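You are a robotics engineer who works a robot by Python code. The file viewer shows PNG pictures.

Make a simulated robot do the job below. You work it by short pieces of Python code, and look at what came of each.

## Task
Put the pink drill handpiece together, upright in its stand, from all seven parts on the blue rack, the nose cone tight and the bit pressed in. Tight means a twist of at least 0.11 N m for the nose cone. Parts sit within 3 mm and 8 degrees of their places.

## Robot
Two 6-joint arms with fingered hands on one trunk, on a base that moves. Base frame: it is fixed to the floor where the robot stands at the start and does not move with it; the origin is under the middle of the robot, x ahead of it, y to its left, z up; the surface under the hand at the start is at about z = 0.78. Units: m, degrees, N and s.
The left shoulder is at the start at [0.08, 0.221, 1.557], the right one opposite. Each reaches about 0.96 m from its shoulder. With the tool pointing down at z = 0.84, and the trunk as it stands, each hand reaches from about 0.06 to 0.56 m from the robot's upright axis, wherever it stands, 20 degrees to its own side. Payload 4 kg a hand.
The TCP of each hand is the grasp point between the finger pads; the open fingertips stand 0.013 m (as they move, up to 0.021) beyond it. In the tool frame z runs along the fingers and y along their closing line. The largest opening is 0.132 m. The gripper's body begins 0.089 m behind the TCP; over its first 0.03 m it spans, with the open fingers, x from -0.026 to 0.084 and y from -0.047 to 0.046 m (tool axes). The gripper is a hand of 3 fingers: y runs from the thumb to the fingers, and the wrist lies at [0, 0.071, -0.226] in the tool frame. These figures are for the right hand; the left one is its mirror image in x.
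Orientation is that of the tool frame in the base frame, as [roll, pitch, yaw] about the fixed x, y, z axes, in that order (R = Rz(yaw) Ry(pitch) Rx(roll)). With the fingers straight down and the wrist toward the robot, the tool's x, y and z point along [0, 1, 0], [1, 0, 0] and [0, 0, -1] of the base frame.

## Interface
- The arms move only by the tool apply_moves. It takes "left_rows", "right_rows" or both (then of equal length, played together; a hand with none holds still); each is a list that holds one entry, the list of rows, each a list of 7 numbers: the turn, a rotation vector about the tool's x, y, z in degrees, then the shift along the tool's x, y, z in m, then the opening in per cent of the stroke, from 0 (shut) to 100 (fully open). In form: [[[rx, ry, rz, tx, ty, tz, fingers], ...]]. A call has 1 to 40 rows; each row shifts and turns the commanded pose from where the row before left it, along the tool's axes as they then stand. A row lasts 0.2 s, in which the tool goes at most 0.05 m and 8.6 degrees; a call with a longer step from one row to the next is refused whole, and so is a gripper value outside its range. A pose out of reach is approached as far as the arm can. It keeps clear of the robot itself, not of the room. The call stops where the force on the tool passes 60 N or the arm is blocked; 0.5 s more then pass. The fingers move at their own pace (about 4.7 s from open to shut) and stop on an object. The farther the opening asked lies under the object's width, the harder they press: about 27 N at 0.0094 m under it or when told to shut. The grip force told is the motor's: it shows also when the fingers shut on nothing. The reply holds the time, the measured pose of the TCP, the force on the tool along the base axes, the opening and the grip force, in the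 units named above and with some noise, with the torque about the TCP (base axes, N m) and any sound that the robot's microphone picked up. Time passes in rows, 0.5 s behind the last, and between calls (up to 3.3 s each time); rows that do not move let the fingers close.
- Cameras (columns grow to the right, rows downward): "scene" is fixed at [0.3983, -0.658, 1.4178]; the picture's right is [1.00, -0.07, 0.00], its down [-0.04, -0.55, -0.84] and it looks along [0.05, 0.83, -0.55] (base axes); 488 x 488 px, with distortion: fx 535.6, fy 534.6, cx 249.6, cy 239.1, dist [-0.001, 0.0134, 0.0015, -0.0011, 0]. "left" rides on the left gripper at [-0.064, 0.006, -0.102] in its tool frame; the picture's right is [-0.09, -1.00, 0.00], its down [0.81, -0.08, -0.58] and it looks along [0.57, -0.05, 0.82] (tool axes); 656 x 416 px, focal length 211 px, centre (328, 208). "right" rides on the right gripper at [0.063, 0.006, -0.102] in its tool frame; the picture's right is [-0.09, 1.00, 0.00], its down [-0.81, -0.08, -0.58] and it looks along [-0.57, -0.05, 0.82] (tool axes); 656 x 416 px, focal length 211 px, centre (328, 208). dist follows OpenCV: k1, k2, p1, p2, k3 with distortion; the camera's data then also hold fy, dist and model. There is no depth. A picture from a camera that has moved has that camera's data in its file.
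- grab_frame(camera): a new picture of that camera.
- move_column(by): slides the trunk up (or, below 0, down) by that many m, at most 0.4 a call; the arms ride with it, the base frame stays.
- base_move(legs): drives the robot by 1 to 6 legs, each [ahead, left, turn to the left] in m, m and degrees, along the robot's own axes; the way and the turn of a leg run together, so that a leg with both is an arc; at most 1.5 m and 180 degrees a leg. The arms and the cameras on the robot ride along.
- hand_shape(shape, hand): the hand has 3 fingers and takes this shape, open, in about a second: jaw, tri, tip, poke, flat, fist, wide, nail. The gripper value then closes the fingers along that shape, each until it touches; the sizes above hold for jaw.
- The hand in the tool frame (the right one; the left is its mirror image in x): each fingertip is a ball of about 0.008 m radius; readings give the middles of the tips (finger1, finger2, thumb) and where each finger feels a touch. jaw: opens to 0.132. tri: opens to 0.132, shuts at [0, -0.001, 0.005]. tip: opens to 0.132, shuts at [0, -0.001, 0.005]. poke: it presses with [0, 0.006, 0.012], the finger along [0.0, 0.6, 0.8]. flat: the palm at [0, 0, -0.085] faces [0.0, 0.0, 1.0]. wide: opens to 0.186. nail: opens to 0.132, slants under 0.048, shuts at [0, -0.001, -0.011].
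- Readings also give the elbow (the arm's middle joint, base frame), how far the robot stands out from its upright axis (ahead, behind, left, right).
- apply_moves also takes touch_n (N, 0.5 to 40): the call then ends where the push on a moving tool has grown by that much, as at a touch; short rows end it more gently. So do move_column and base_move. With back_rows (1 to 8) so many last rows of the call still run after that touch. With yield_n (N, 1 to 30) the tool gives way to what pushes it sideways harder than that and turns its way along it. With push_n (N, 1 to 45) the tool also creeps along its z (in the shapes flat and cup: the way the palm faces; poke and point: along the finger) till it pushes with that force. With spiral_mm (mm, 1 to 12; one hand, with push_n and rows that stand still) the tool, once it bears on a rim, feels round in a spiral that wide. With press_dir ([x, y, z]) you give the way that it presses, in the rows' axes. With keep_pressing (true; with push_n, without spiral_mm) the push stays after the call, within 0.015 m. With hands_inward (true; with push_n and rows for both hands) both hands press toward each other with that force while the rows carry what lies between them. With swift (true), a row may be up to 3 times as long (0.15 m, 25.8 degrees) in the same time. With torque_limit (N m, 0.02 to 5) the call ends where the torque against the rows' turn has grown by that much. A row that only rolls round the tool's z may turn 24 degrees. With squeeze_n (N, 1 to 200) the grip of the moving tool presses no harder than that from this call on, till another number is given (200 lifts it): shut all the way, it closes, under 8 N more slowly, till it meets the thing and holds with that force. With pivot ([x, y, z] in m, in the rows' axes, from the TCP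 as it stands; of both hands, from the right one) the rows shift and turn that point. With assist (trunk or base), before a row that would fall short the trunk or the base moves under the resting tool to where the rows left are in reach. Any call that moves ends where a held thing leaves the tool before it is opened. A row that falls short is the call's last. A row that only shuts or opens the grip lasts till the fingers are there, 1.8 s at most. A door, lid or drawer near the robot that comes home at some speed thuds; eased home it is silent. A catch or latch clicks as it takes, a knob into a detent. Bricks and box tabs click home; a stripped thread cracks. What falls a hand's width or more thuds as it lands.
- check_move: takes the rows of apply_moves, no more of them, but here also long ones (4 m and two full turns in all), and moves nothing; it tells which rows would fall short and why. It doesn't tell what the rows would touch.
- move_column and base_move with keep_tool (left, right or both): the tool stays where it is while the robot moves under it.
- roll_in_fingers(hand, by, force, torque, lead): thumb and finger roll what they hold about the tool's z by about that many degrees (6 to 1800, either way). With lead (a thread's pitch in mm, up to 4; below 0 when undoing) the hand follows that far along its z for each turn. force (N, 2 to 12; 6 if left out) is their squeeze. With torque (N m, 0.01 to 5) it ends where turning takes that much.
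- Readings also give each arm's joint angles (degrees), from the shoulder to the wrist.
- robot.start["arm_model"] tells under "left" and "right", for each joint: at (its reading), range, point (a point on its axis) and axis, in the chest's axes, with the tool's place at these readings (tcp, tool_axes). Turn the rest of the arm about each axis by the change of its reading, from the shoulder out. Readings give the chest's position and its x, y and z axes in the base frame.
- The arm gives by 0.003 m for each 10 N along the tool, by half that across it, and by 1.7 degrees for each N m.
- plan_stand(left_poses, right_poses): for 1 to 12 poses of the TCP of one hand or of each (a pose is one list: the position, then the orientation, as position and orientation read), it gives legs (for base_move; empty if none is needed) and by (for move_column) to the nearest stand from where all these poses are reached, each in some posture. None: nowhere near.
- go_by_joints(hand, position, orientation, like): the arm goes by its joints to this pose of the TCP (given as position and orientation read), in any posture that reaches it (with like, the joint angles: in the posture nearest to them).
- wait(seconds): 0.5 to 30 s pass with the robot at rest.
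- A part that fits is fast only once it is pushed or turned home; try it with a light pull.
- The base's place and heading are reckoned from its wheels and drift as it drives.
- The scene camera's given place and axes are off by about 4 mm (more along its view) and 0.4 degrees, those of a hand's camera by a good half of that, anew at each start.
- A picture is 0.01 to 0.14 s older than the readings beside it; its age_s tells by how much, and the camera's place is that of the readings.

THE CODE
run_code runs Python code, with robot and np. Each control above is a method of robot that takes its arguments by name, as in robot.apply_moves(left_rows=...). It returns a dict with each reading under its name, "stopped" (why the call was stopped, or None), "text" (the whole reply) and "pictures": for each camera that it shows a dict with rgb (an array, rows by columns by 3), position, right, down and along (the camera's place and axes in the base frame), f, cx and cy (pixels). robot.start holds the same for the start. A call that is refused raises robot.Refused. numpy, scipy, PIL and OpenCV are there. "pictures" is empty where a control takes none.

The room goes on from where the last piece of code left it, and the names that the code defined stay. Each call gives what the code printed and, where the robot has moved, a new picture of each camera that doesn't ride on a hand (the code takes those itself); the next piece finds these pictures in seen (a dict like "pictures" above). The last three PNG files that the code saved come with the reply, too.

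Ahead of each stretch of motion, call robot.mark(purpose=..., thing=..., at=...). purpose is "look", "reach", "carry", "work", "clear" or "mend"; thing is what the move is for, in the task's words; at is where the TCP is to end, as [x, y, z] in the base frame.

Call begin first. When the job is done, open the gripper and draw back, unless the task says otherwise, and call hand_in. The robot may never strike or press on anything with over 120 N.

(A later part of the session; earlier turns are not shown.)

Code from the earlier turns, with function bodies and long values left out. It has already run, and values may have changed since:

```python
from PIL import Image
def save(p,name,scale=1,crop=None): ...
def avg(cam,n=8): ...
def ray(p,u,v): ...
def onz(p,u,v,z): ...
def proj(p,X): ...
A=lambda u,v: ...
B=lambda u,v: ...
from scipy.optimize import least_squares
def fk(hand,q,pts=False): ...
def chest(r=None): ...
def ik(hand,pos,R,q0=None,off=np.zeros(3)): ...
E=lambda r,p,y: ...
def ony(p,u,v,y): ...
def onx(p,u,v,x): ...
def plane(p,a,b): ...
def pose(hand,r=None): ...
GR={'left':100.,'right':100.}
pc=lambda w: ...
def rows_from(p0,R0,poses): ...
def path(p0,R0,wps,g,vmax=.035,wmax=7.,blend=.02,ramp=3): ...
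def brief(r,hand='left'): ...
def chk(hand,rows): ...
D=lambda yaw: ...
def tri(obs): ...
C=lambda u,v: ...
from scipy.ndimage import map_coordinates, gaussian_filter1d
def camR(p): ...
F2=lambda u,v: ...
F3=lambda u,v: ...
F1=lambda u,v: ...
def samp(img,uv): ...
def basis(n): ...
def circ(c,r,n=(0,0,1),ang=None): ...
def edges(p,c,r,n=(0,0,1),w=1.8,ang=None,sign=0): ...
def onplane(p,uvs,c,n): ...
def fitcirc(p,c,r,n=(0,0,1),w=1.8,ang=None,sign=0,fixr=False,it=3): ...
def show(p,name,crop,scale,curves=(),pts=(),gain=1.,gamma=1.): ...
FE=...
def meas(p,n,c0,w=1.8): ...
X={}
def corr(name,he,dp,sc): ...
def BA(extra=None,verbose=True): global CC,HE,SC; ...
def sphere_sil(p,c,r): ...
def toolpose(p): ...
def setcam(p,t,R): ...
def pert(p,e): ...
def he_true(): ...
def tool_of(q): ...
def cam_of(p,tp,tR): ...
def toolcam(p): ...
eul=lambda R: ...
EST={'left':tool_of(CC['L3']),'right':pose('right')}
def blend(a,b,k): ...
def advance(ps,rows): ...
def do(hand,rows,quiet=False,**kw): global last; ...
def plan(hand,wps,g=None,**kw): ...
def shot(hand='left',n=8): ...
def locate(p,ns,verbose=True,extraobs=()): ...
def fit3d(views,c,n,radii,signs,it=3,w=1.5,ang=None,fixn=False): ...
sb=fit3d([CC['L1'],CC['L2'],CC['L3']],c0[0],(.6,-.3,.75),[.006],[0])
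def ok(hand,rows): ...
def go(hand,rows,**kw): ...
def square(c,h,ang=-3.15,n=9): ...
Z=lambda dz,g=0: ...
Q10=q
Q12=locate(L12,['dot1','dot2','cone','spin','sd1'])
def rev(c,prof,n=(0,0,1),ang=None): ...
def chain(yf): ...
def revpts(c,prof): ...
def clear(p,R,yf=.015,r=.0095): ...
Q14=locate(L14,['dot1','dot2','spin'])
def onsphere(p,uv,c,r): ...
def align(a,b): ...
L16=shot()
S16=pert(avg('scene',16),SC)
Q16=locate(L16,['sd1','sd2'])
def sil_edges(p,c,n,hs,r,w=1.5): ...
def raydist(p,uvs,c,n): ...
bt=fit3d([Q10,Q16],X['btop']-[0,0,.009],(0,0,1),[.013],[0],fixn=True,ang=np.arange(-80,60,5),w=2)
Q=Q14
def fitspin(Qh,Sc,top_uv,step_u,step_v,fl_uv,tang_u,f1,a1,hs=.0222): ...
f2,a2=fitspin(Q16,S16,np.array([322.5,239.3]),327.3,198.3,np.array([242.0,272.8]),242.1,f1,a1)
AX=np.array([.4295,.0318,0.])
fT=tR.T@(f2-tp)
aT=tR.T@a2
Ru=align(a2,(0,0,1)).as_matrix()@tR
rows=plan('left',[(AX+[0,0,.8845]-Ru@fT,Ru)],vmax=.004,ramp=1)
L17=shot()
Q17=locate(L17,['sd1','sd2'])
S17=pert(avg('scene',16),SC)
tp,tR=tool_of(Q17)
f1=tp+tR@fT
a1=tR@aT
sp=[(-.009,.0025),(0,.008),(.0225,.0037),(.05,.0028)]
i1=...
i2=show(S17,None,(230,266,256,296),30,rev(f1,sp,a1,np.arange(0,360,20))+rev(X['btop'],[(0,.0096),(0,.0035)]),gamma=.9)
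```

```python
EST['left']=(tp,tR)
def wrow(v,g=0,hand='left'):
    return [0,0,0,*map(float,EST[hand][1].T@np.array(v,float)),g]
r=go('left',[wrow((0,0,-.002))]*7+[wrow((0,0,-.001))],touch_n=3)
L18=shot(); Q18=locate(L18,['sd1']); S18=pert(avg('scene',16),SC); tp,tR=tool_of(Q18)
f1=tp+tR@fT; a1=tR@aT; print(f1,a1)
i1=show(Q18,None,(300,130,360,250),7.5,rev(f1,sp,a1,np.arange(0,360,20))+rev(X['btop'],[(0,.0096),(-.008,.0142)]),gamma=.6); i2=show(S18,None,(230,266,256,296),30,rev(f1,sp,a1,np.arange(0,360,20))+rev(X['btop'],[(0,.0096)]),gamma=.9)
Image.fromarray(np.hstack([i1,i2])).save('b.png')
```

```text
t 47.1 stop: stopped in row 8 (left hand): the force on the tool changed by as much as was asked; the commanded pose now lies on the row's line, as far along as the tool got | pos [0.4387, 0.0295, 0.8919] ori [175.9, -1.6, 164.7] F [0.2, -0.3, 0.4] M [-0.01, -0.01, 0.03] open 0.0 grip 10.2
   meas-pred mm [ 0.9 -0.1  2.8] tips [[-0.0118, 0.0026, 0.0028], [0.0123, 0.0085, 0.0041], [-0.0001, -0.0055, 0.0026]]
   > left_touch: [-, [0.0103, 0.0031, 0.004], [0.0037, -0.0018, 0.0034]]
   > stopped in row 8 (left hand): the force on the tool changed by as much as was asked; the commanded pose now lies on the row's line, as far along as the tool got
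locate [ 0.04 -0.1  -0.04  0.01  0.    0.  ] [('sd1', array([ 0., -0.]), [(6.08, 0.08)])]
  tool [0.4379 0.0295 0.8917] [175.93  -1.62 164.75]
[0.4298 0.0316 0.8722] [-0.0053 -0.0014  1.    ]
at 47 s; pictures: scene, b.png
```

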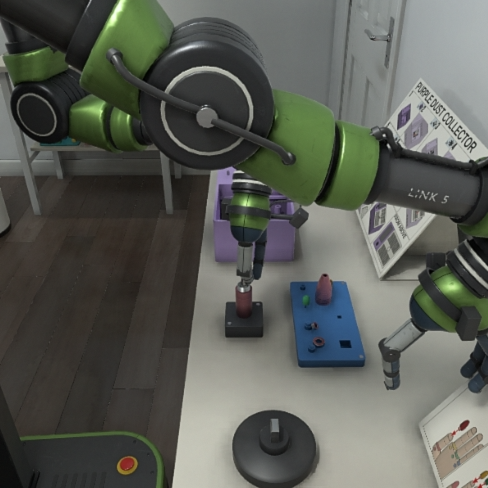

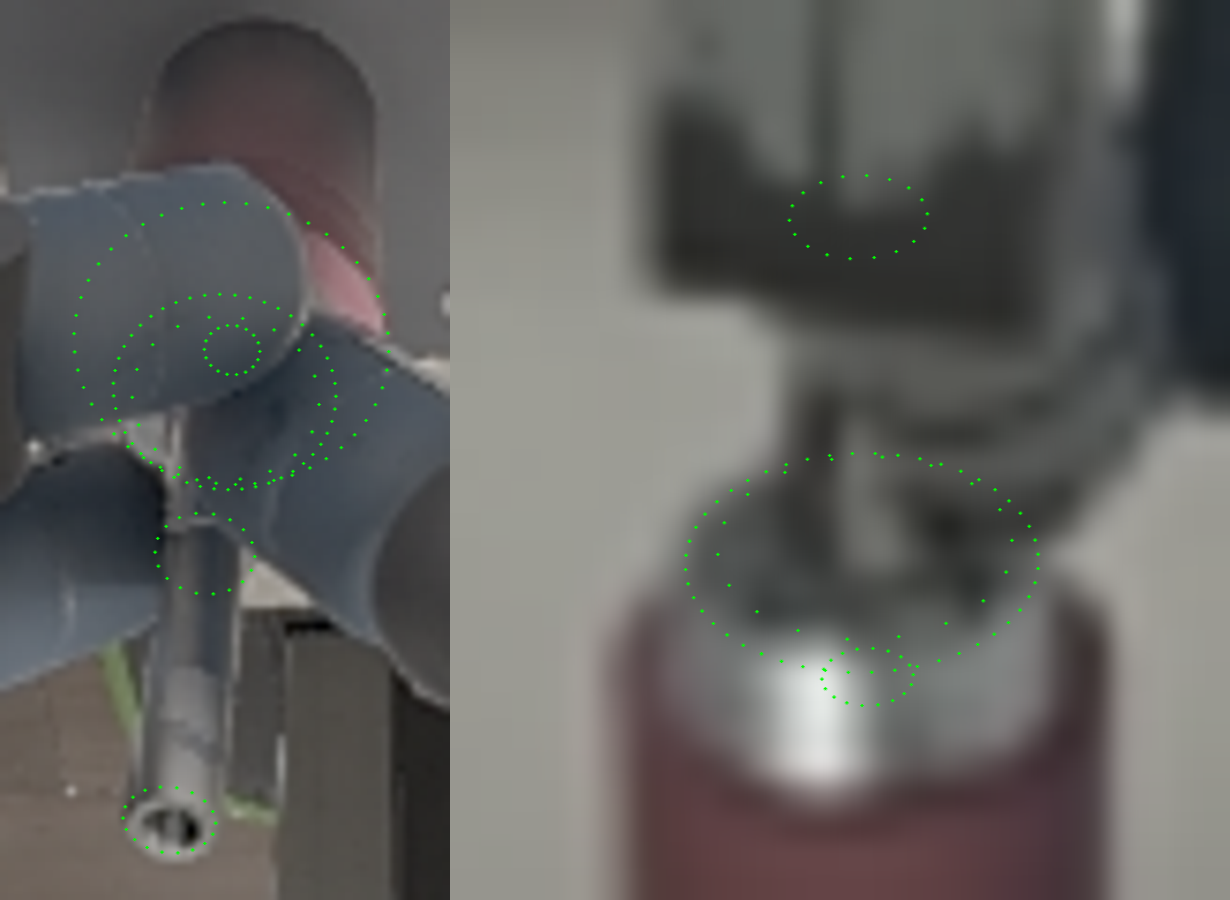

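```python
EST['left']=(tp,tR)
robot.mark(purpose='work',thing='spindle, pressed home',at=(tp-[0,0,.001]).tolist())
r=go('left',[wrow((0,0,-.001))]*5,touch_n=7)
L19=shot(); Q19=locate(L19,['sd1']); tp,tR=tool_of(Q19); f1=tp+tR@fT; a1=tR@aT; print(f1)
show(Q19,'b.png',(290,130,370,260),7,rev(f1,sp,a1,np.arange(0,360,20)),gamma=.6);
```

```text
t 48.7 stop: None | pos [0.4385, 0.029, 0.8877] ori [175.9, -1.5, 164.7] F [0.5, 2.2, 1.1] M [0.04, 0.0, -0.03] open 0.0 grip 4.7
   meas-pred mm [ 0.6 -0.5  1. ] tips [[-0.0117, 0.0041, 0.0031], [0.0111, 0.0064, 0.0029], [-0.0002, -0.0033, 0.0015]]
   > left_touch: [-, [0.0076, 0.0026, 0.0093], -]
locate [-0.22 -0.07 -0.05  0.01 -0.02 -0.01] [('sd1', array([-0.01, -0.  ]), [(6.21, 0.08)])]
  tool [0.438  0.03   0.8876] [175.94  -1.63 164.74]
[0.4299 0.032  0.868 ]
at 49 s; pictures: scene, b.png
```

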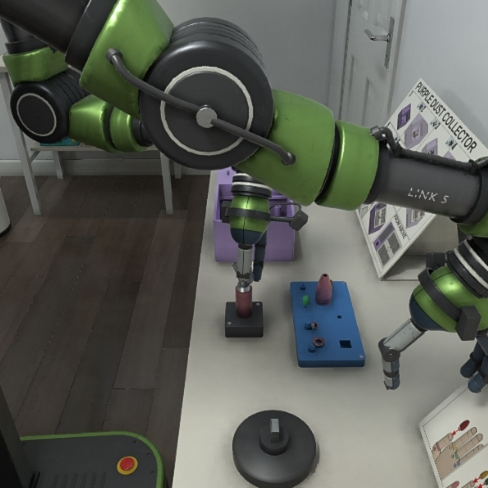

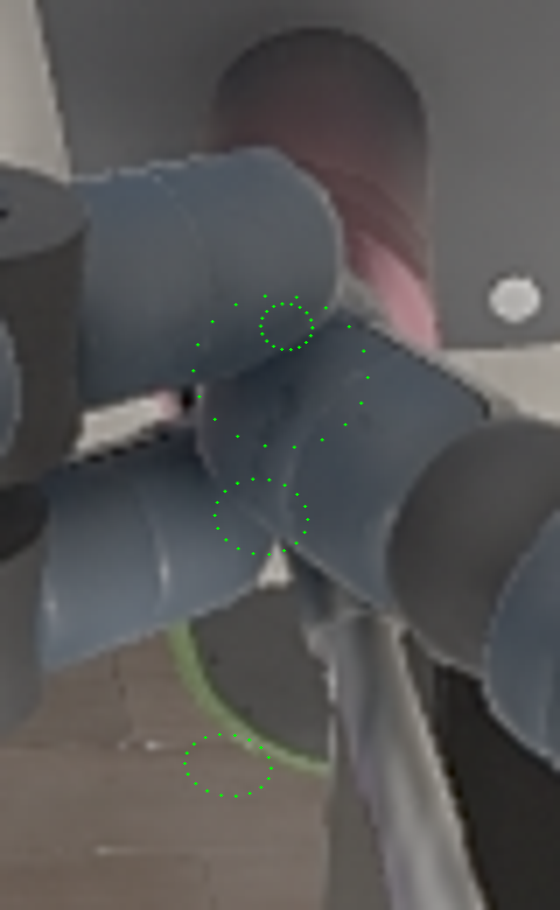

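```python
S19=pert(avg('scene',16),SC)
i1=show(Q19,None,(280,150,400,300),6,gamma=.6); i2=show(S19,None,(215,245,270,300),900/55,gamma=.9)
Image.fromarray(np.hstack([i1,i2[:900]])).save('a.png')
```

```text
at 49 s; pictures: a.png
```

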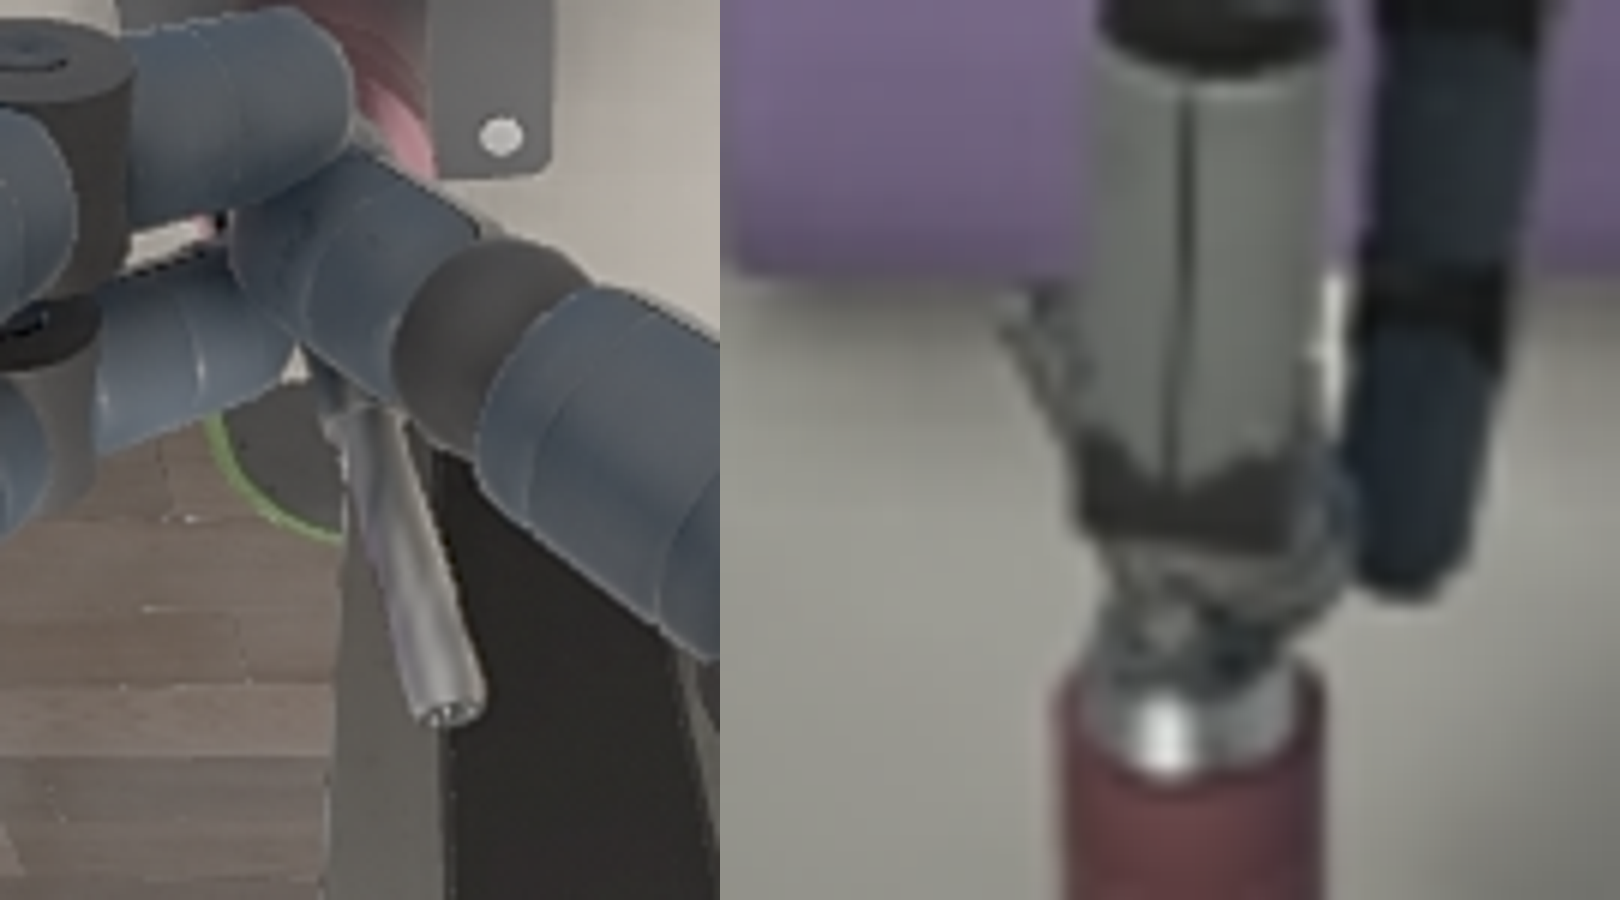

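```python
top=tri([(Q19,(354.8,268.6)),(S19,(233.5,263.8))]); print(top)
def f(x):
    c=x[:3]/1000; n=np.array([x[3],x[4],1.]); n/=np.linalg.norm(n)
    return np.concatenate([(proj(Q19,c+n*.05)-[354.8,268.6])/.3,(proj(S19,c+n*.05)-[233.5,263.8])/.5,(proj(Q19,c+n*.0222)-[341.3,220.8])/np.array([.4,.7]),(proj(S19,c)-[243.3,283.5])/1.])
s=least_squares(f,[429.5,31.8,873,-.3,-.3]); c3=s.x[:3]/1000; n3=np.array([*s.x[3:],1]); n3/=np.linalg.norm(n3); print(c3,n3,np.degrees(np.arccos(n3[2])),np.round(s.fun,1),np.sqrt(np.diag(np.linalg.inv(s.jac.T@s.jac))))
print('in tool',tR.T@(c3-tp),tR.T@n3)
for t in L19['tips']:
    P_=tp+tR@np.array(t); d=P_-c3; print(P_,'along',d@n3,'off',np.linalg.norm(d-n3*(d@n3)))
i1=show(Q19,None,(280,150,400,300),6,rev(c3,sp,n3,np.arange(0,360,20)),gamma=.6); i2=show(S19,None,(225,258,260,293),900/35,rev(c3,sp,n3,np.arange(0,360,20)),gamma=.9)
Image.fromarray(np.hstack([i1,i2[:900]])).save('a.png')
```

```text
(array([0.4137, 0.0192, 0.9228]), array([0.3, 0.3]))
[0.4285 0.0298 0.876 ] [-0.294  -0.2126  0.9318] 21.27556059639536 [-0.1  0.1  0.3  0.6  0.1 -0.1 -0.2 -0.4] [0.9639 0.4158 0.4689 0.0273 0.0103]
in tool [ 0.0088 -0.0035  0.0116] [ 0.2541 -0.2163 -0.9427]
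[0.4503 0.0311 0.8844] along 0.0011149005863537965 off 0.023417523803487023
[0.4289 0.0393 0.8855] along 0.006599792090473354 off 0.011643284132398547
[0.4373 0.0269 0.8858] along 0.007145971537106364 off 0.011442096614728383
at 49 s; pictures: a.png
```

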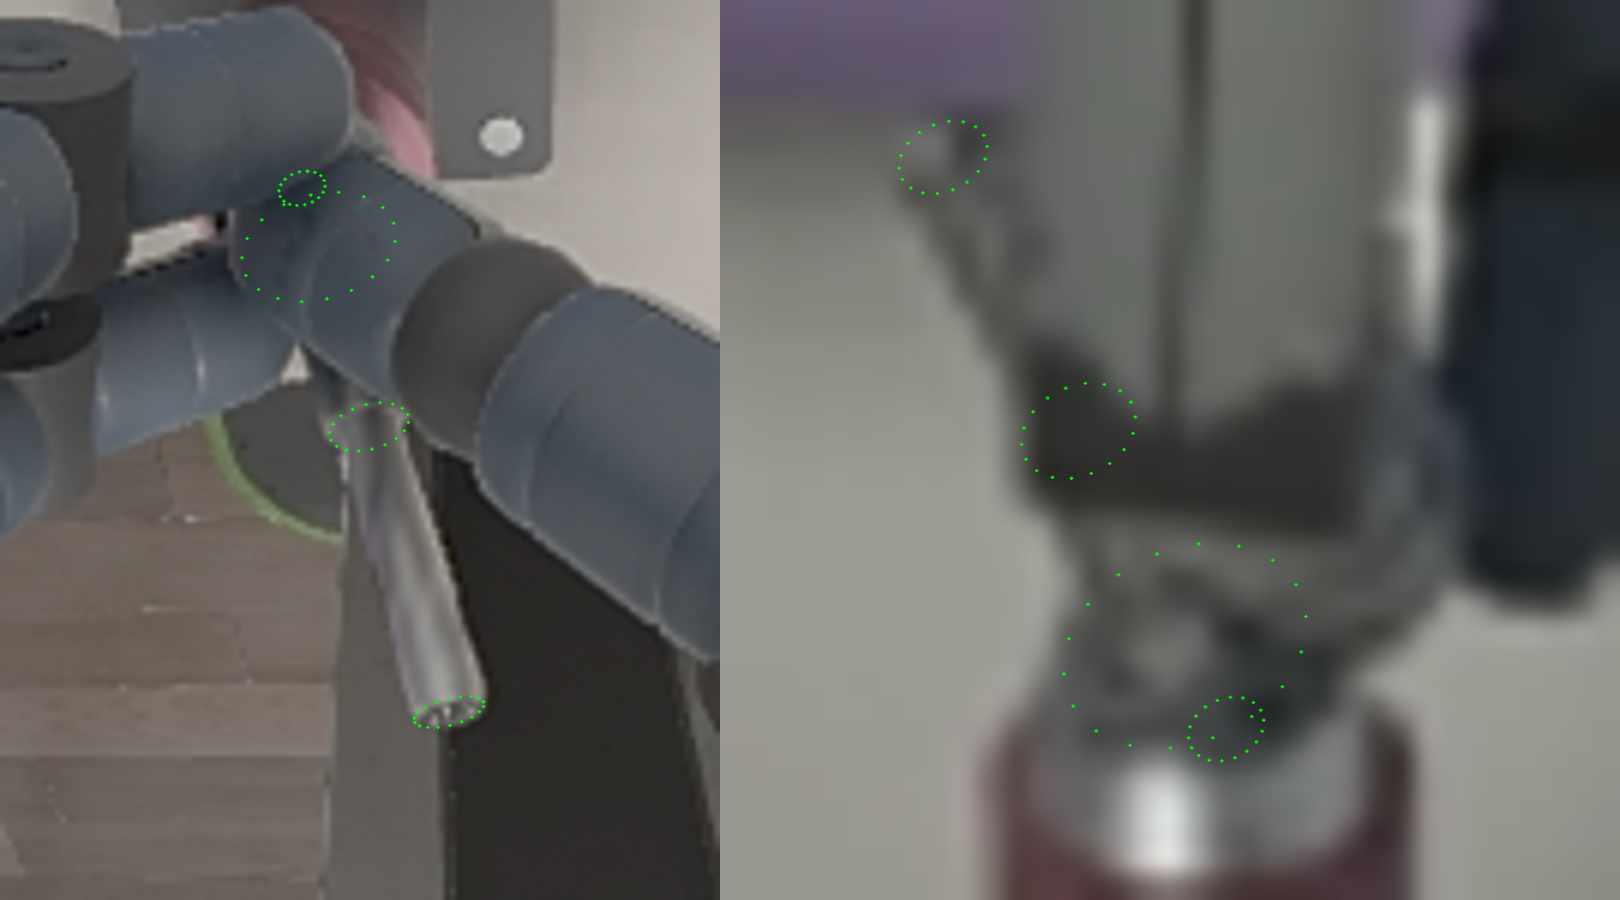

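```python
EST['left']=(tp,tR)
robot.mark(purpose='mend',thing='spindle, let settle upright in its hole',at=(tp+[.001,0,.002]).tolist())
r=go('left',[[0,0,0,-.0006,.0004,-.0005,3],[0,0,0,-.0004,.0002,-.0005,6],[0,0,0,0,0,-.0005,10],[0,0,0,0,0,-.0005,14],Z(0,16)])
L20=shot(); Q20=locate(L20,['sd1']); tp,tR=tool_of(Q20); S20=pert(avg('scene',16),SC)
c0=np.array([.4296,.0318,.8728])
i1=show(Q20,None,(280,130,400,280),6,rev(c0,sp,(0,0,1),np.arange(0,360,20)),gamma=.6); i2=show(S20,None,(215,245,270,300),900/55,gamma=.9)
Image.fromarray(np.hstack([i1,i2[:900]])).save('a.png')
```

```text
t 51.7 stop: None | pos [0.4402, 0.0303, 0.8864] ori [175.9, -1.6, 164.7] F [-0.7, -0.6, -0.2] M [0.0, 0.0, -0.02] open 0.0208 grip 0.0
   meas-pred mm [ 1.1  0.2 -3.2] tips [[-0.0126, 0.0179, 0.0047], [0.012, 0.0182, 0.0049], [0.0004, -0.0196, 0.0045]]
locate [ 0.15 -0.25 -0.08  0.03  0.01  0.01] [('sd1', array([ 0.01, -0.01]), [(6.06, 0.08)])]
  tool [0.4395 0.0298 0.8886] [175.98  -1.61 164.74]
at 52 s; pictures: scene, a.png
```

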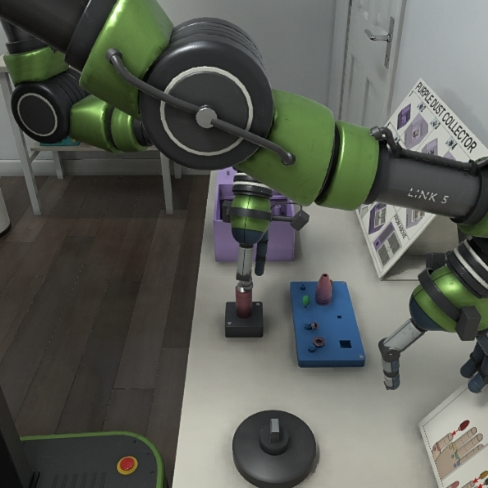

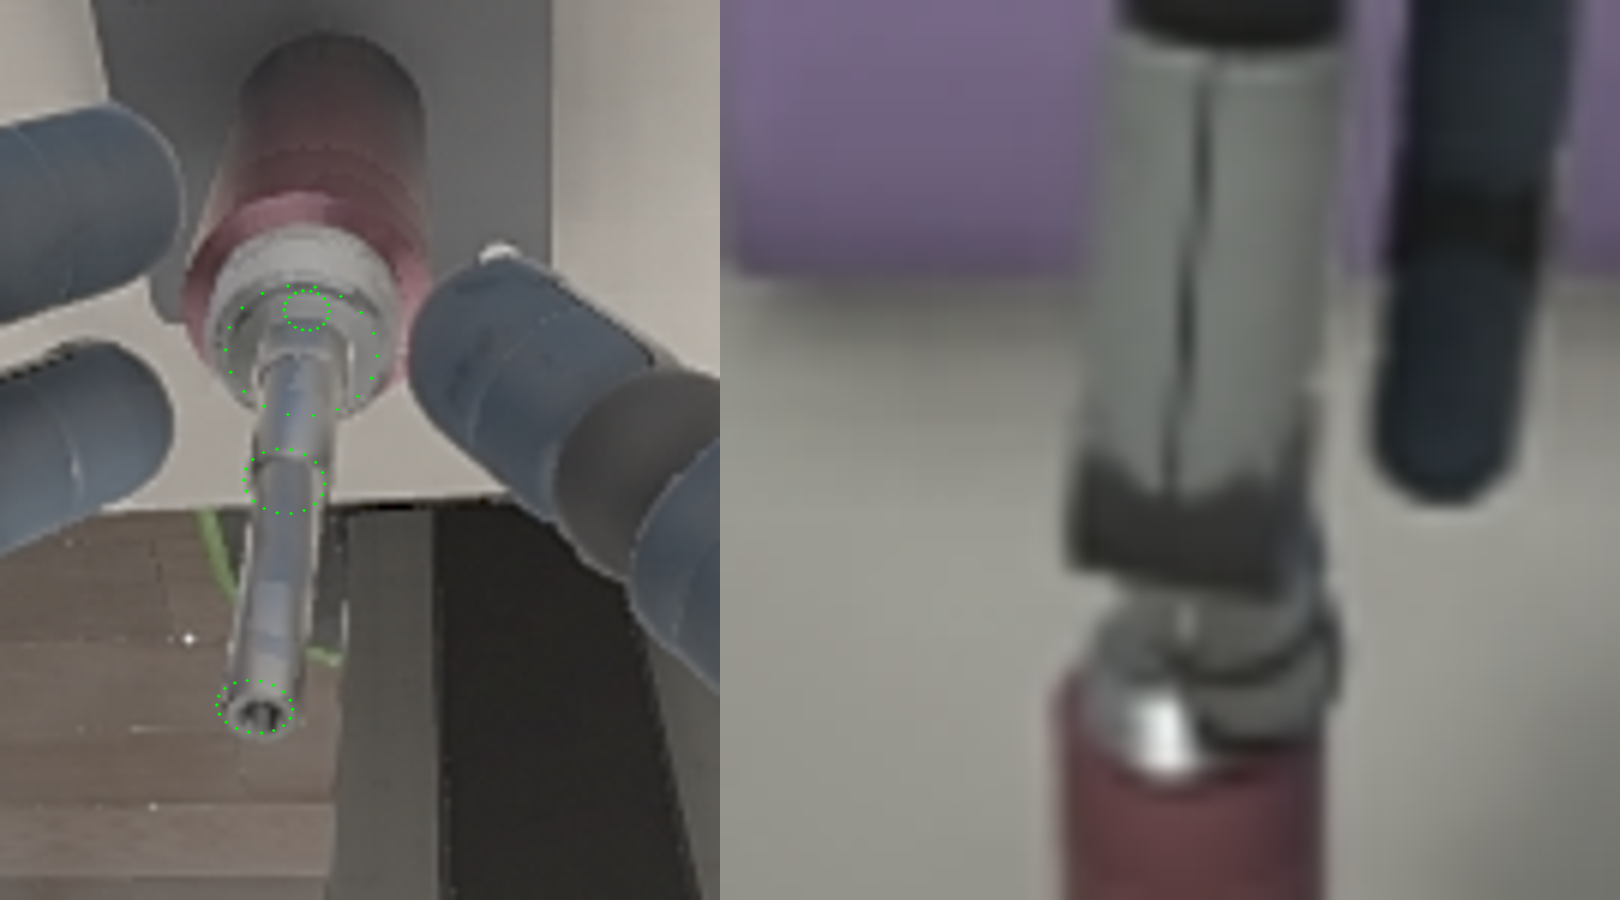

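```python
for z in(.9228,.9232,.9236):
    t=fitcirc(Q20,(.4296,.0314,z),.0028,w=1.5,ang=np.arange(60,300,7.5)); f_=fitcirc(Q20,(.4296,.0316,z-.05),.008,ang=np.arange(-120,120,7.5)); print(z,t,f_)
STOP=np.array([.4296,.0314,.9232])
EST['left']=(tp,tR)
th=np.array([0,-.0190,0])
Rp=D(165)
hov=np.array([STOP[0],STOP[1],.9425])-Rp@th
print(hov)
robot.mark(purpose='work',thing='spindle, pressed home from above',at=(hov-[0,0,.006]).tolist())
rows=plan('left',[((tp[0]-.001,tp[1],.949),Rp),(hov+[0,0,.005],Rp),(hov,Rp)],vmax=.014,blend=.006,ramp=2)
r=go('left',rows)
L21=shot(); Q21=locate(L21,['sd1']); tp,tR=tool_of(Q21); S21=pert(avg('scene',16),SC)
print('top in tool',tR.T@(STOP-tp))
i1=show(Q21,None,(300,90,420,240),6,rev(STOP-[0,0,.05],sp,(0,0,1),np.arange(0,360,20)),gamma=.6); i2=show(S21,None,(215,235,270,290),900/55,rev(STOP-[0,0,.05],sp,(0,0,1),np.arange(0,360,20)),gamma=.9)
Image.fromarray(np.hstack([i1,i2[:900]])).save('a.png')
```

```text
0.9228 (array([0.4293, 0.0316, 0.9228]), np.float64(0.0020194072473039885), np.float64(0.22001323304075346)) (array([0.4288, 0.0319, 0.8728]), np.float64(0.008899690702567431), np.float64(0.3403806673010673))
0.9232 (array([0.4295, 0.0316, 0.9232]), np.float64(0.0018725584961182614), np.float64(0.08933916561796668)) (array([0.4289, 0.0319, 0.8732]), np.float64(0.009266169258984604), np.float64(0.2760367673106379))
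0.9236 (array([0.4295, 0.0313, 0.9236]), np.float64(0.0015922972959492839), np.float64(0.07342342947210145)) (array([0.4292, 0.0319, 0.8736]), np.float64(0.009192910347884442), np.float64(0.28587645781211424))
[0.4345 0.0498 0.9425]
t 53.8 stop: None | pos [0.4343, 0.0504, 0.9414] ori [-180.0, -0.4, 164.8] F [-0.4, -0.1, -0.4] M [0.01, 0.0, 0.06] open 0.0208 grip 0.0
   meas-pred mm [-0.2  0.6 -1.1] tips [[-0.0126, 0.0179, 0.0047], [0.012, 0.0182, 0.0049], [0.0004, -0.0196, 0.0045]]
locate [ 0.3   0.15  0.08 -0.02  0.04  0.02] [('sd1', array([0.01, 0.01]), [(6.23, 0.09)])]
  tool [0.4343 0.0499 0.9423] [-179.93   -0.27  164.93]
top in tool [-0.0003 -0.0191  0.0191]
at 54 s; pictures: scene, a.png
```

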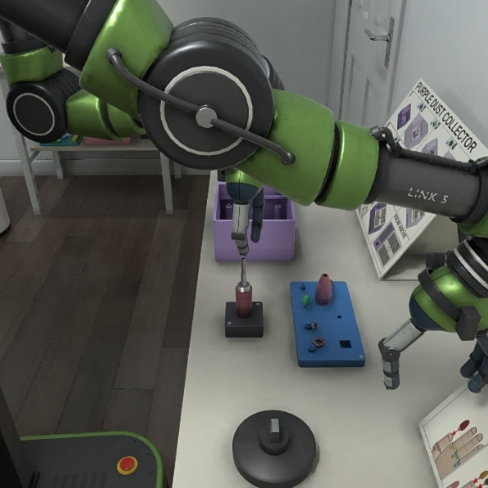

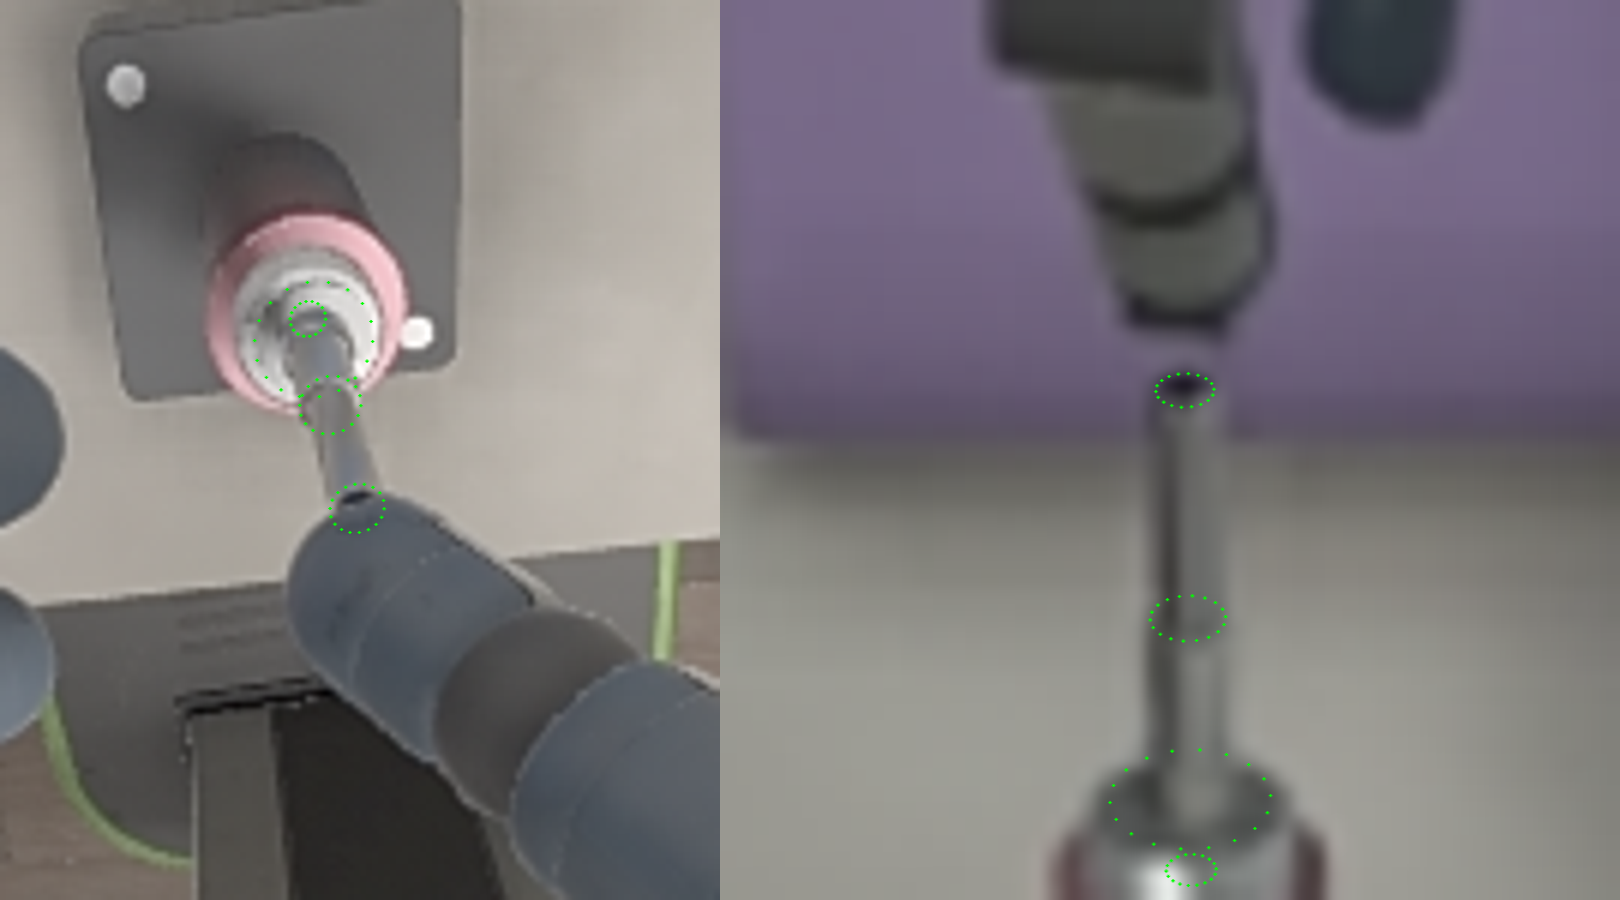

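```python
EST['left']=(tp,tR)
r=go('left',[Z(.002,16)]*2+[Z(.001,16)]*8,touch_n=9)
L22=shot(); Q22=locate(L22,['sd1']); tp,tR=tool_of(Q22); S22=pert(avg('scene',16),SC)
print('top in tool',tR.T@(STOP-tp))
i1=show(Q22,None,(300,90,420,240),6,rev(STOP-[0,0,.05],sp,(0,0,1),np.arange(0,360,20)),gamma=.6); i2=show(S22,None,(215,235,270,290),900/55,rev(STOP-[0,0,.05],sp,(0,0,1),np.arange(0,360,20)),gamma=.9)
Image.fromarray(np.hstack([i1,i2[:900]])).save('a.png')
```

```text
t 56.0 stop: None | pos [0.4337, 0.0485, 0.9342] ori [-179.9, -0.2, 164.7] F [-0.5, 0.3, 8.2] M [-0.16, 0.11, -0.01] open 0.0222 grip 0.0
   meas-pred mm [-0.6 -1.4  3.9] tips [[-0.0126, 0.0179, 0.0047], [0.012, 0.0182, 0.0049], [-0.0005, -0.0189, 0.0036]]
   > left_touch: [-, -, [-0.0004, -0.0203, 0.0142]]
locate [-0.15 -0.53 -0.25  0.08 -0.02 -0.01] [('sd1', array([-0.01, -0.02]), [(6.13, 0.09)])]
  tool [0.4344 0.049  0.9343] [-179.81   -0.16  164.69]
top in tool [-0.     -0.0182  0.0111]
at 56 s; pictures: scene, a.png
```

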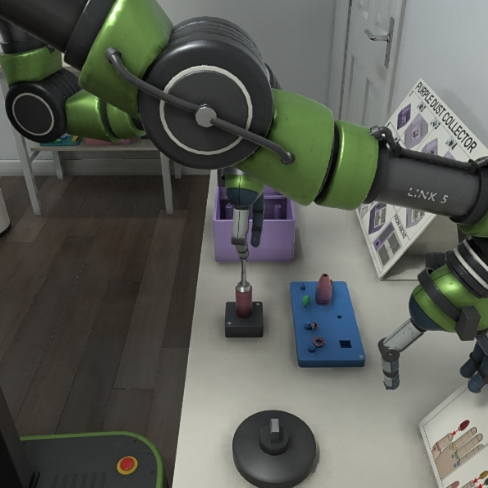

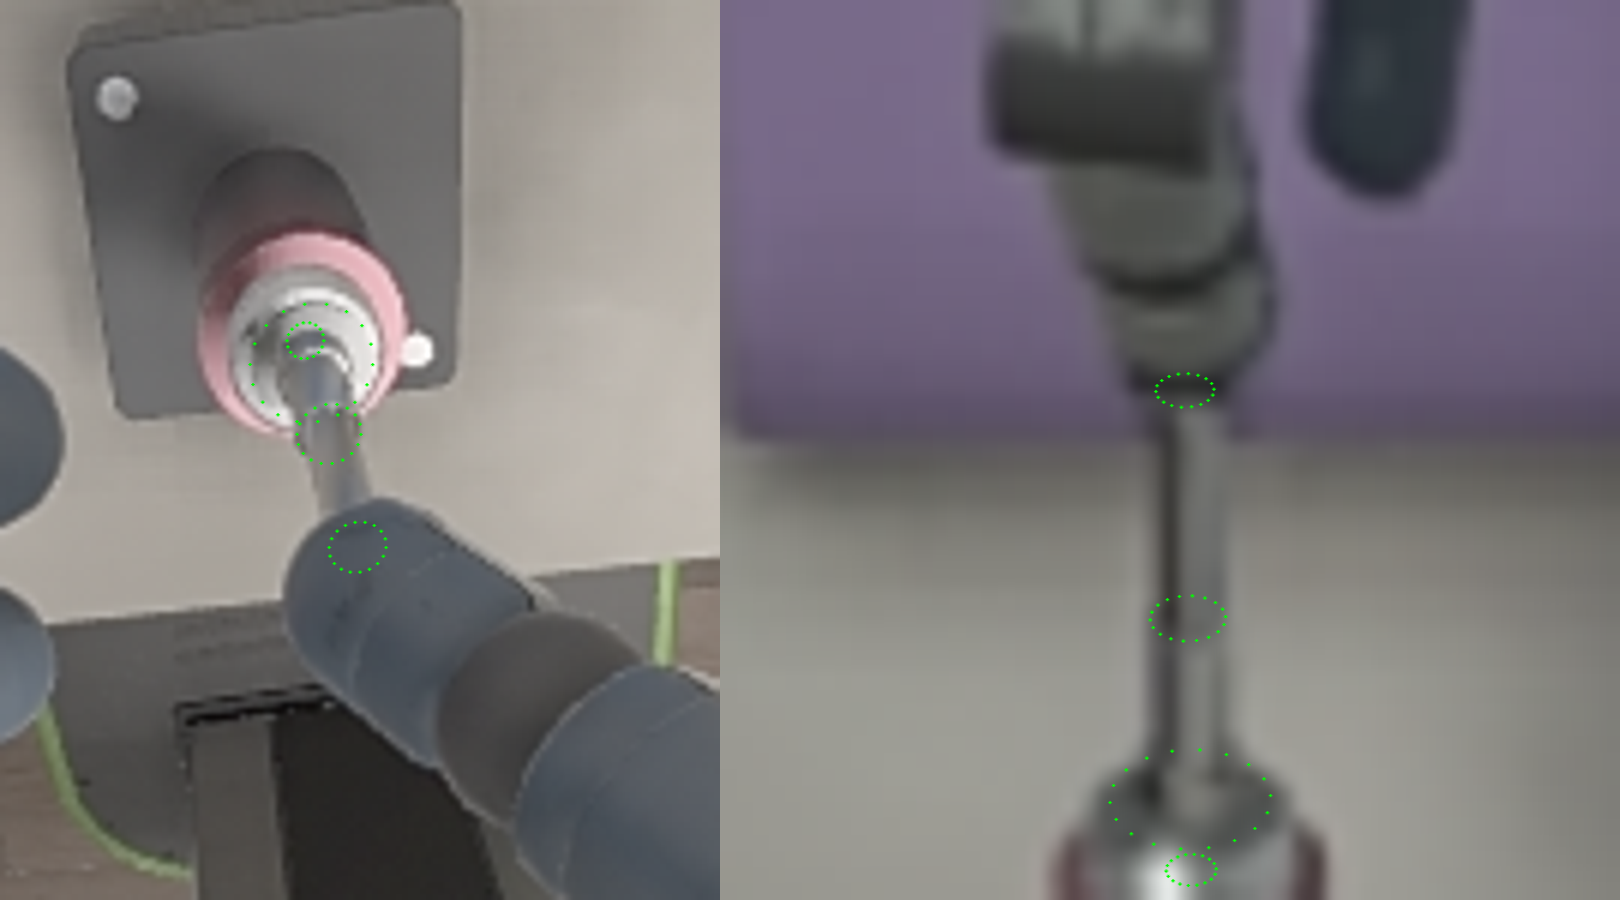

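```python
EST['left']=(tp,tR)
r=go('left',[Z(.001,16)]*3,touch_n=7)
L23=shot(); Q23=locate(L23,['sd1']); tp,tR=tool_of(Q23); S23=pert(avg('scene',16),SC)
print('top in tool',tR.T@(STOP-tp))
i1=show(Q23,None,(300,90,420,240),6,rev(STOP-[0,0,.05],sp,(0,0,1),np.arange(0,360,20)),gamma=.6); i2=show(S23,None,(215,235,270,290),900/55,rev(STOP-[0,0,.05],sp,(0,0,1),np.arange(0,360,20)),gamma=.9)
Image.fromarray(np.hstack([i1,i2[:900]])).save('a.png')
```

```text
t 57.3 stop: stopped in row 3 (left hand): the force on the tool changed by as much as was asked; the commanded pose now lies on the row's line, as far along as the tool got | pos [0.4374, 0.049, 0.9347] ori [-179.3, -0.1, 164.5] F [-0.3, -0.1, 5.0] M [-0.14, 0.01, -0.02] open 0.0195 grip 0.0
   meas-pred mm [ 3.  -0.   3.4] tips [[-0.0126, 0.0179, 0.0047], [0.012, 0.0182, 0.0049], [0.0004, -0.0216, 0.0049]]
   > left_touch: [-, -, [0.0013, -0.0225, 0.0166]]
   > stopped in row 3 (left hand): the force on the tool changed by as much as was asked; the commanded pose now lies on the row's line, as far along as the tool got
locate [ 0.64  0.3   0.16 -0.05  0.08  0.03] [('sd1', array([0.03, 0.01]), [(6.23, 0.08)])]
  tool [0.4357 0.0487 0.9353] [-179.23   -0.15  164.57]
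top in tool [ 0.0013 -0.0181  0.0124]
at 57 s; pictures: scene, a.png
```

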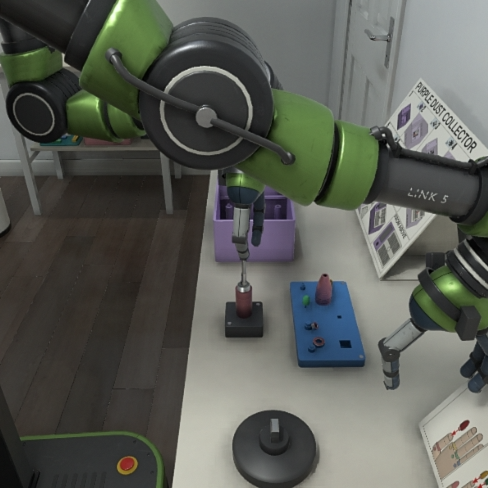

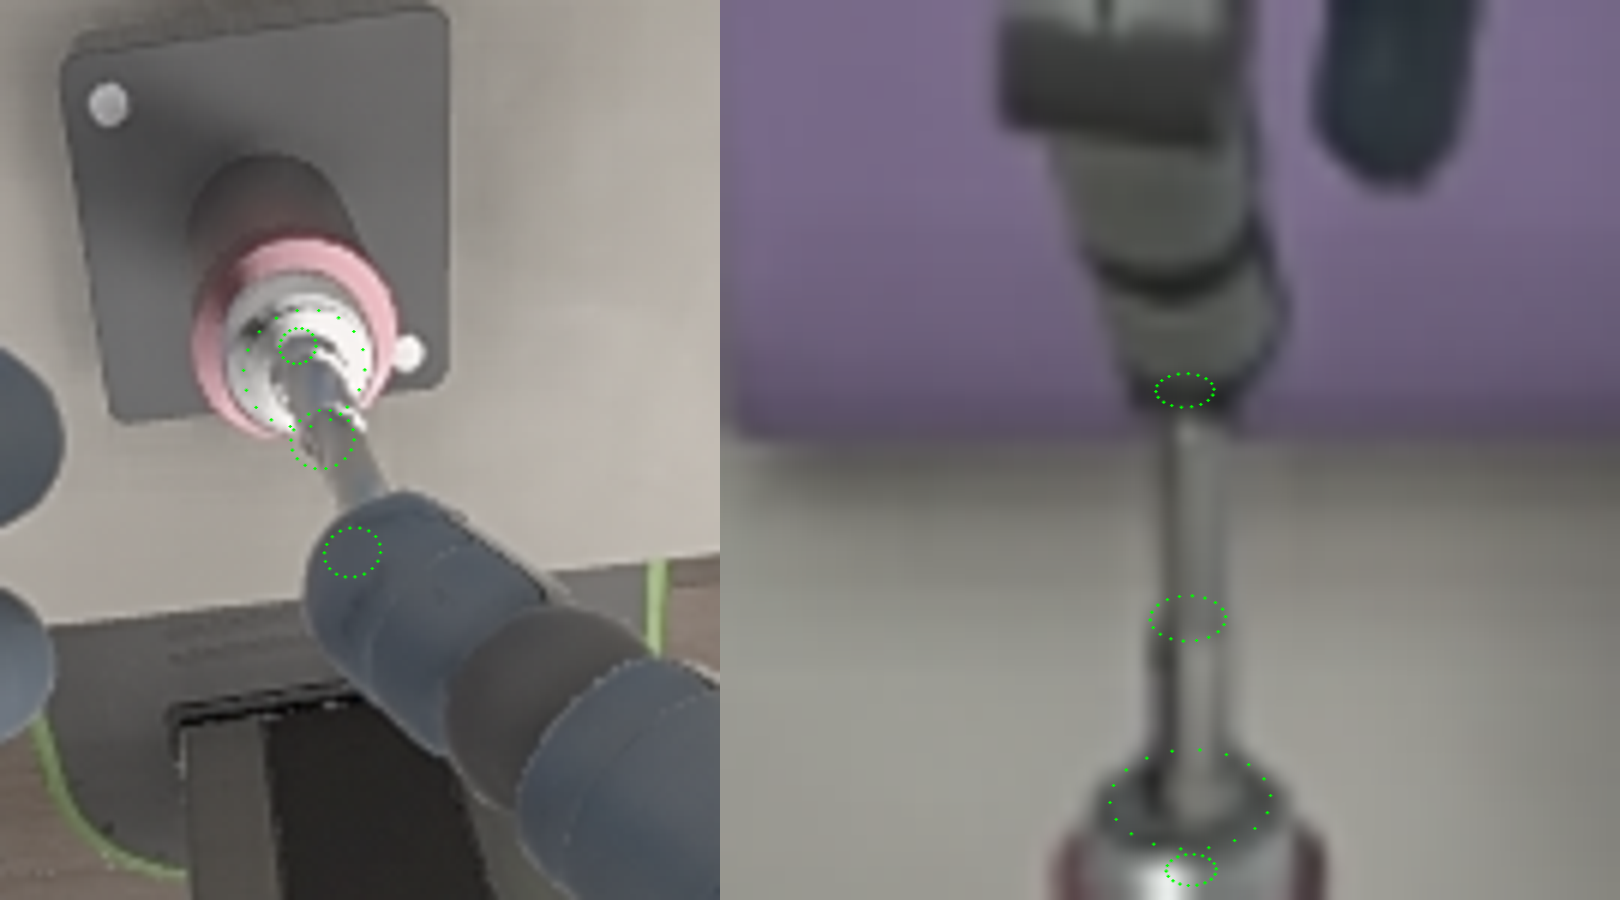

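```python
EST['left']=(tp+[0,0,-.0015],tR)
robot.mark(purpose='clear',thing='spindle',at=[.437,.049,.958])
r=go('left',[wrow((0,0,z),16) for z in(.003,.006,.009,.006)],quiet=True)
L24=shot(); Q24=locate(L24,['sd1']); EST['left']=tool_of(Q24)
FE['stop']=FE['spin']; m,i=meas(Q24,'stop',STOP,w=2.5); print('spindle top',onz(Q24,*m,.9232),i)
show(Q24,'b.png',(300,80,420,230),6,rev(STOP-[0,0,.05],sp,(0,0,1),np.arange(0,360,20)),gamma=.6)
assert np.linalg.norm(onz(Q24,*m,.9232)-STOP)<.002
BG=np.array([.5451,-.0391,.8055])
robot.mark(purpose='reach',thing='large bearing',at=[.5451,-.0391,.797])
last=robot.hand_shape(shape='nail',hand='left'); GR['left']=100.
rows=plan('left',[((.475,.025,.958),D(172)),((BG[0],BG[1],.885),D(193)),((BG[0],BG[1]-.002,.832),D(193))],g=16,vmax=.02,blend=.025,ramp=3)
r=go('left',rows)
L25=shot(); Q25=locate(L25,['dot1','dot2']); save(L25,'a.png',2)
```

```text
locate [-0.46  0.11  0.04 -0.02 -0.06 -0.03] [('sd1', array([-0.02,  0.01]), [(6.2, 0.1)])]
  tool [0.4347 0.0495 0.9581] [-179.66   -0.19  164.87]
spindle top [0.4291 0.0316 0.9232] [(3.0, 0.07), (5.61, 0.07)]
t 63.0 stop: None | pos [0.5461, -0.0408, 0.8315] ori [179.7, 0.5, -166.9] F [-0.3, 0.6, 0.8] M [0.02, 0.02, -0.01] open 0.0215 grip 0.1
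   meas-pred mm [ 1.   0.3 -0.5] tips [[-0.0117, 0.0188, -0.0102], [0.0125, 0.0185, -0.0111], [0.0008, -0.0198, -0.0125]]
locate [ 0.04 -0.61 -0.3   0.04  0.19 -0.25] [('dot1', array([-0.01,  0.02]), [(5.95, 0.13)]), ('dot2', array([ 0.02, -0.05]), [(5.91, 0.05)])]
  tool [ 0.5463 -0.0409  0.8315] [ 179.86    0.22 -166.61]
at 63 s; pictures: scene, b.png, a.png
```

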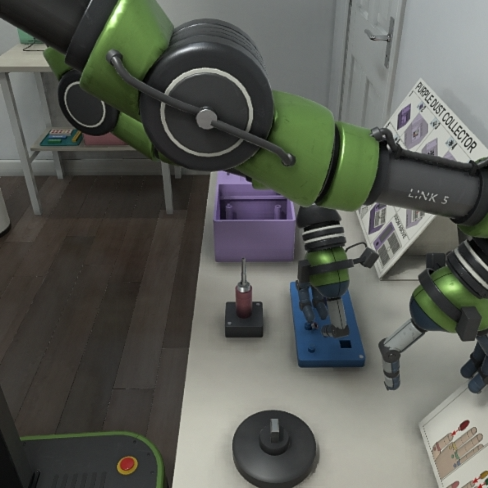

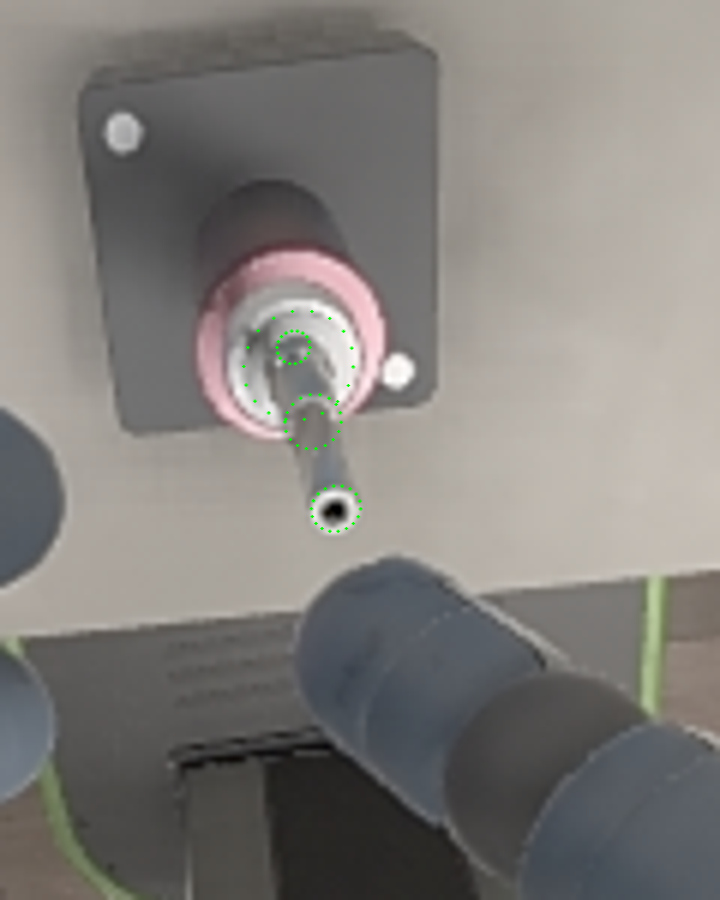

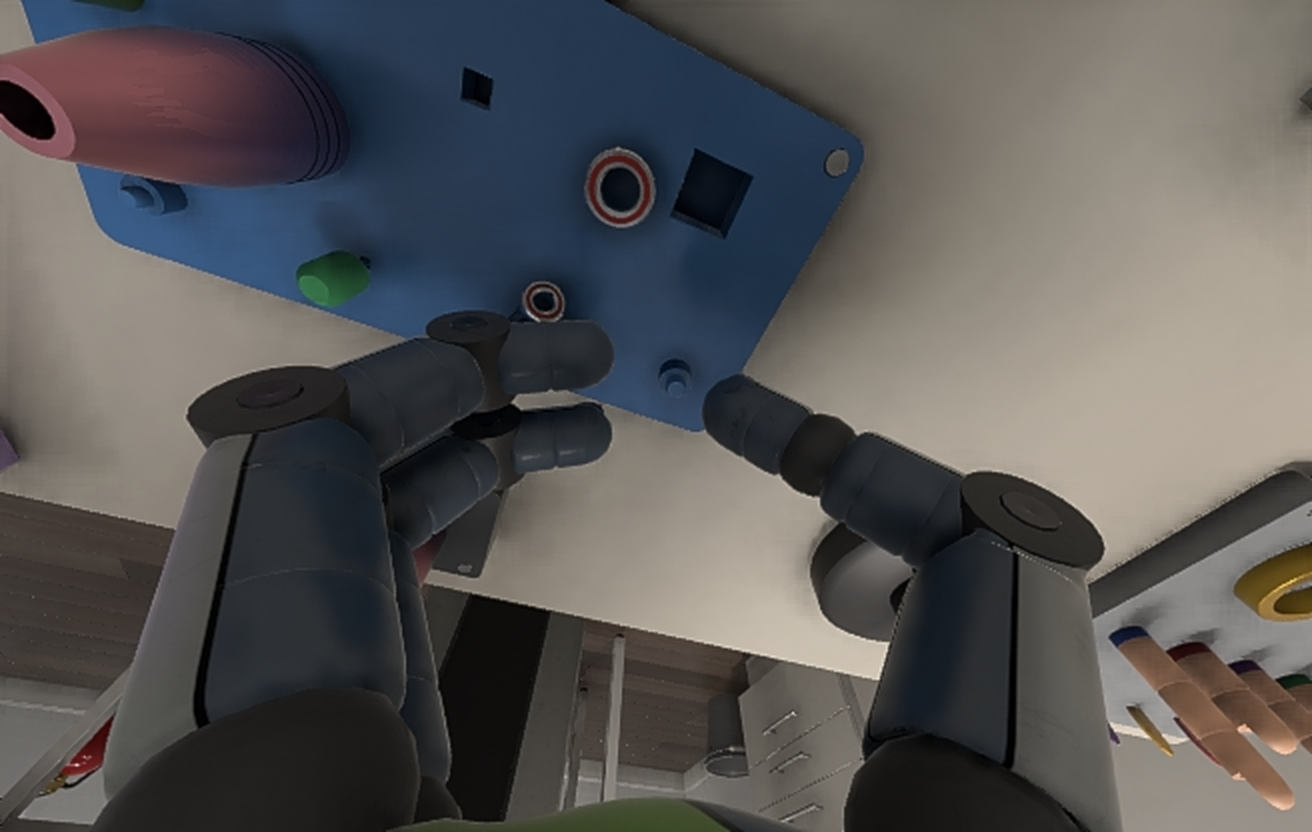

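```python
tp,tR=tool_of(Q25); EST['left']=(tp,tR)
S25=pert(avg('scene',16),SC)
c0=onz(Q25,310,93.5,.8058); print(c0,fitcirc(Q25,c0,.0097,sign=-1),fitcirc(Q25,c0,.005,sign=1))
tc=toolcam(L25)
print('knuckles finger',onx(tc,468/2,324/2,-.0205),onx(tc,270/2,393/2,-.0215),'thumb',onx(tc,1032/2,508/2,-.0095))
print('cone',proj(Q25,X['cone'])*2,'small',proj(Q25,sb[0])*2)
print('peg3 top',tri([(Q25,(338,193.5)),(Q12,(210+1434/7.5,120+672/7.5)),(CC['L3'],(150+1109/6,60+846/6))]))
print('peg2 top',tri([(Q12,(210+1044/7.5,120+643/7.5)),(CC['L3'],(150+808/6,60+828/6)),(CC['L1'],C(794,732))]))
print('bit top',tri([(Q25,(157,144)),(Q12,(210+638/7.5,120+668/7.5)),(CC['L1'],C(515,738))]))
show(Q25,'a.png',(220,40,440,240),5,gamma=.6)
show(S25,'b.png',(280,265,380,375),9,gamma=.7);
```

```text
[ 0.5832 -0.0177  0.8058] (array([ 0.5825, -0.0179,  0.8058]), np.float64(0.009348345478831534), np.float64(0.0540978182645956)) (array([ 0.5825, -0.0181,  0.8058]), np.float64(0.005275291569790304), np.float64(0.05135835963697341))
knuckles finger [-0.0205  0.0394 -0.0216] [-0.0215  0.0552 -0.051 ] thumb [-0.0095 -0.0627 -0.0503]
cone [ 10.1835 107.6139] small [542.2767 303.1921]
peg3 top (array([ 0.5336, -0.0512,  0.8119]), array([0.4, 0.4, 0.3]))
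peg2 top (array([0.5344, 0.    , 0.8105]), array([0.1, 0.1, 0.1]))
bit top (array([0.5375, 0.0506, 0.8233]), array([0.2, 0.4, 0.2]))
at 63 s; pictures: a.png, b.png
```

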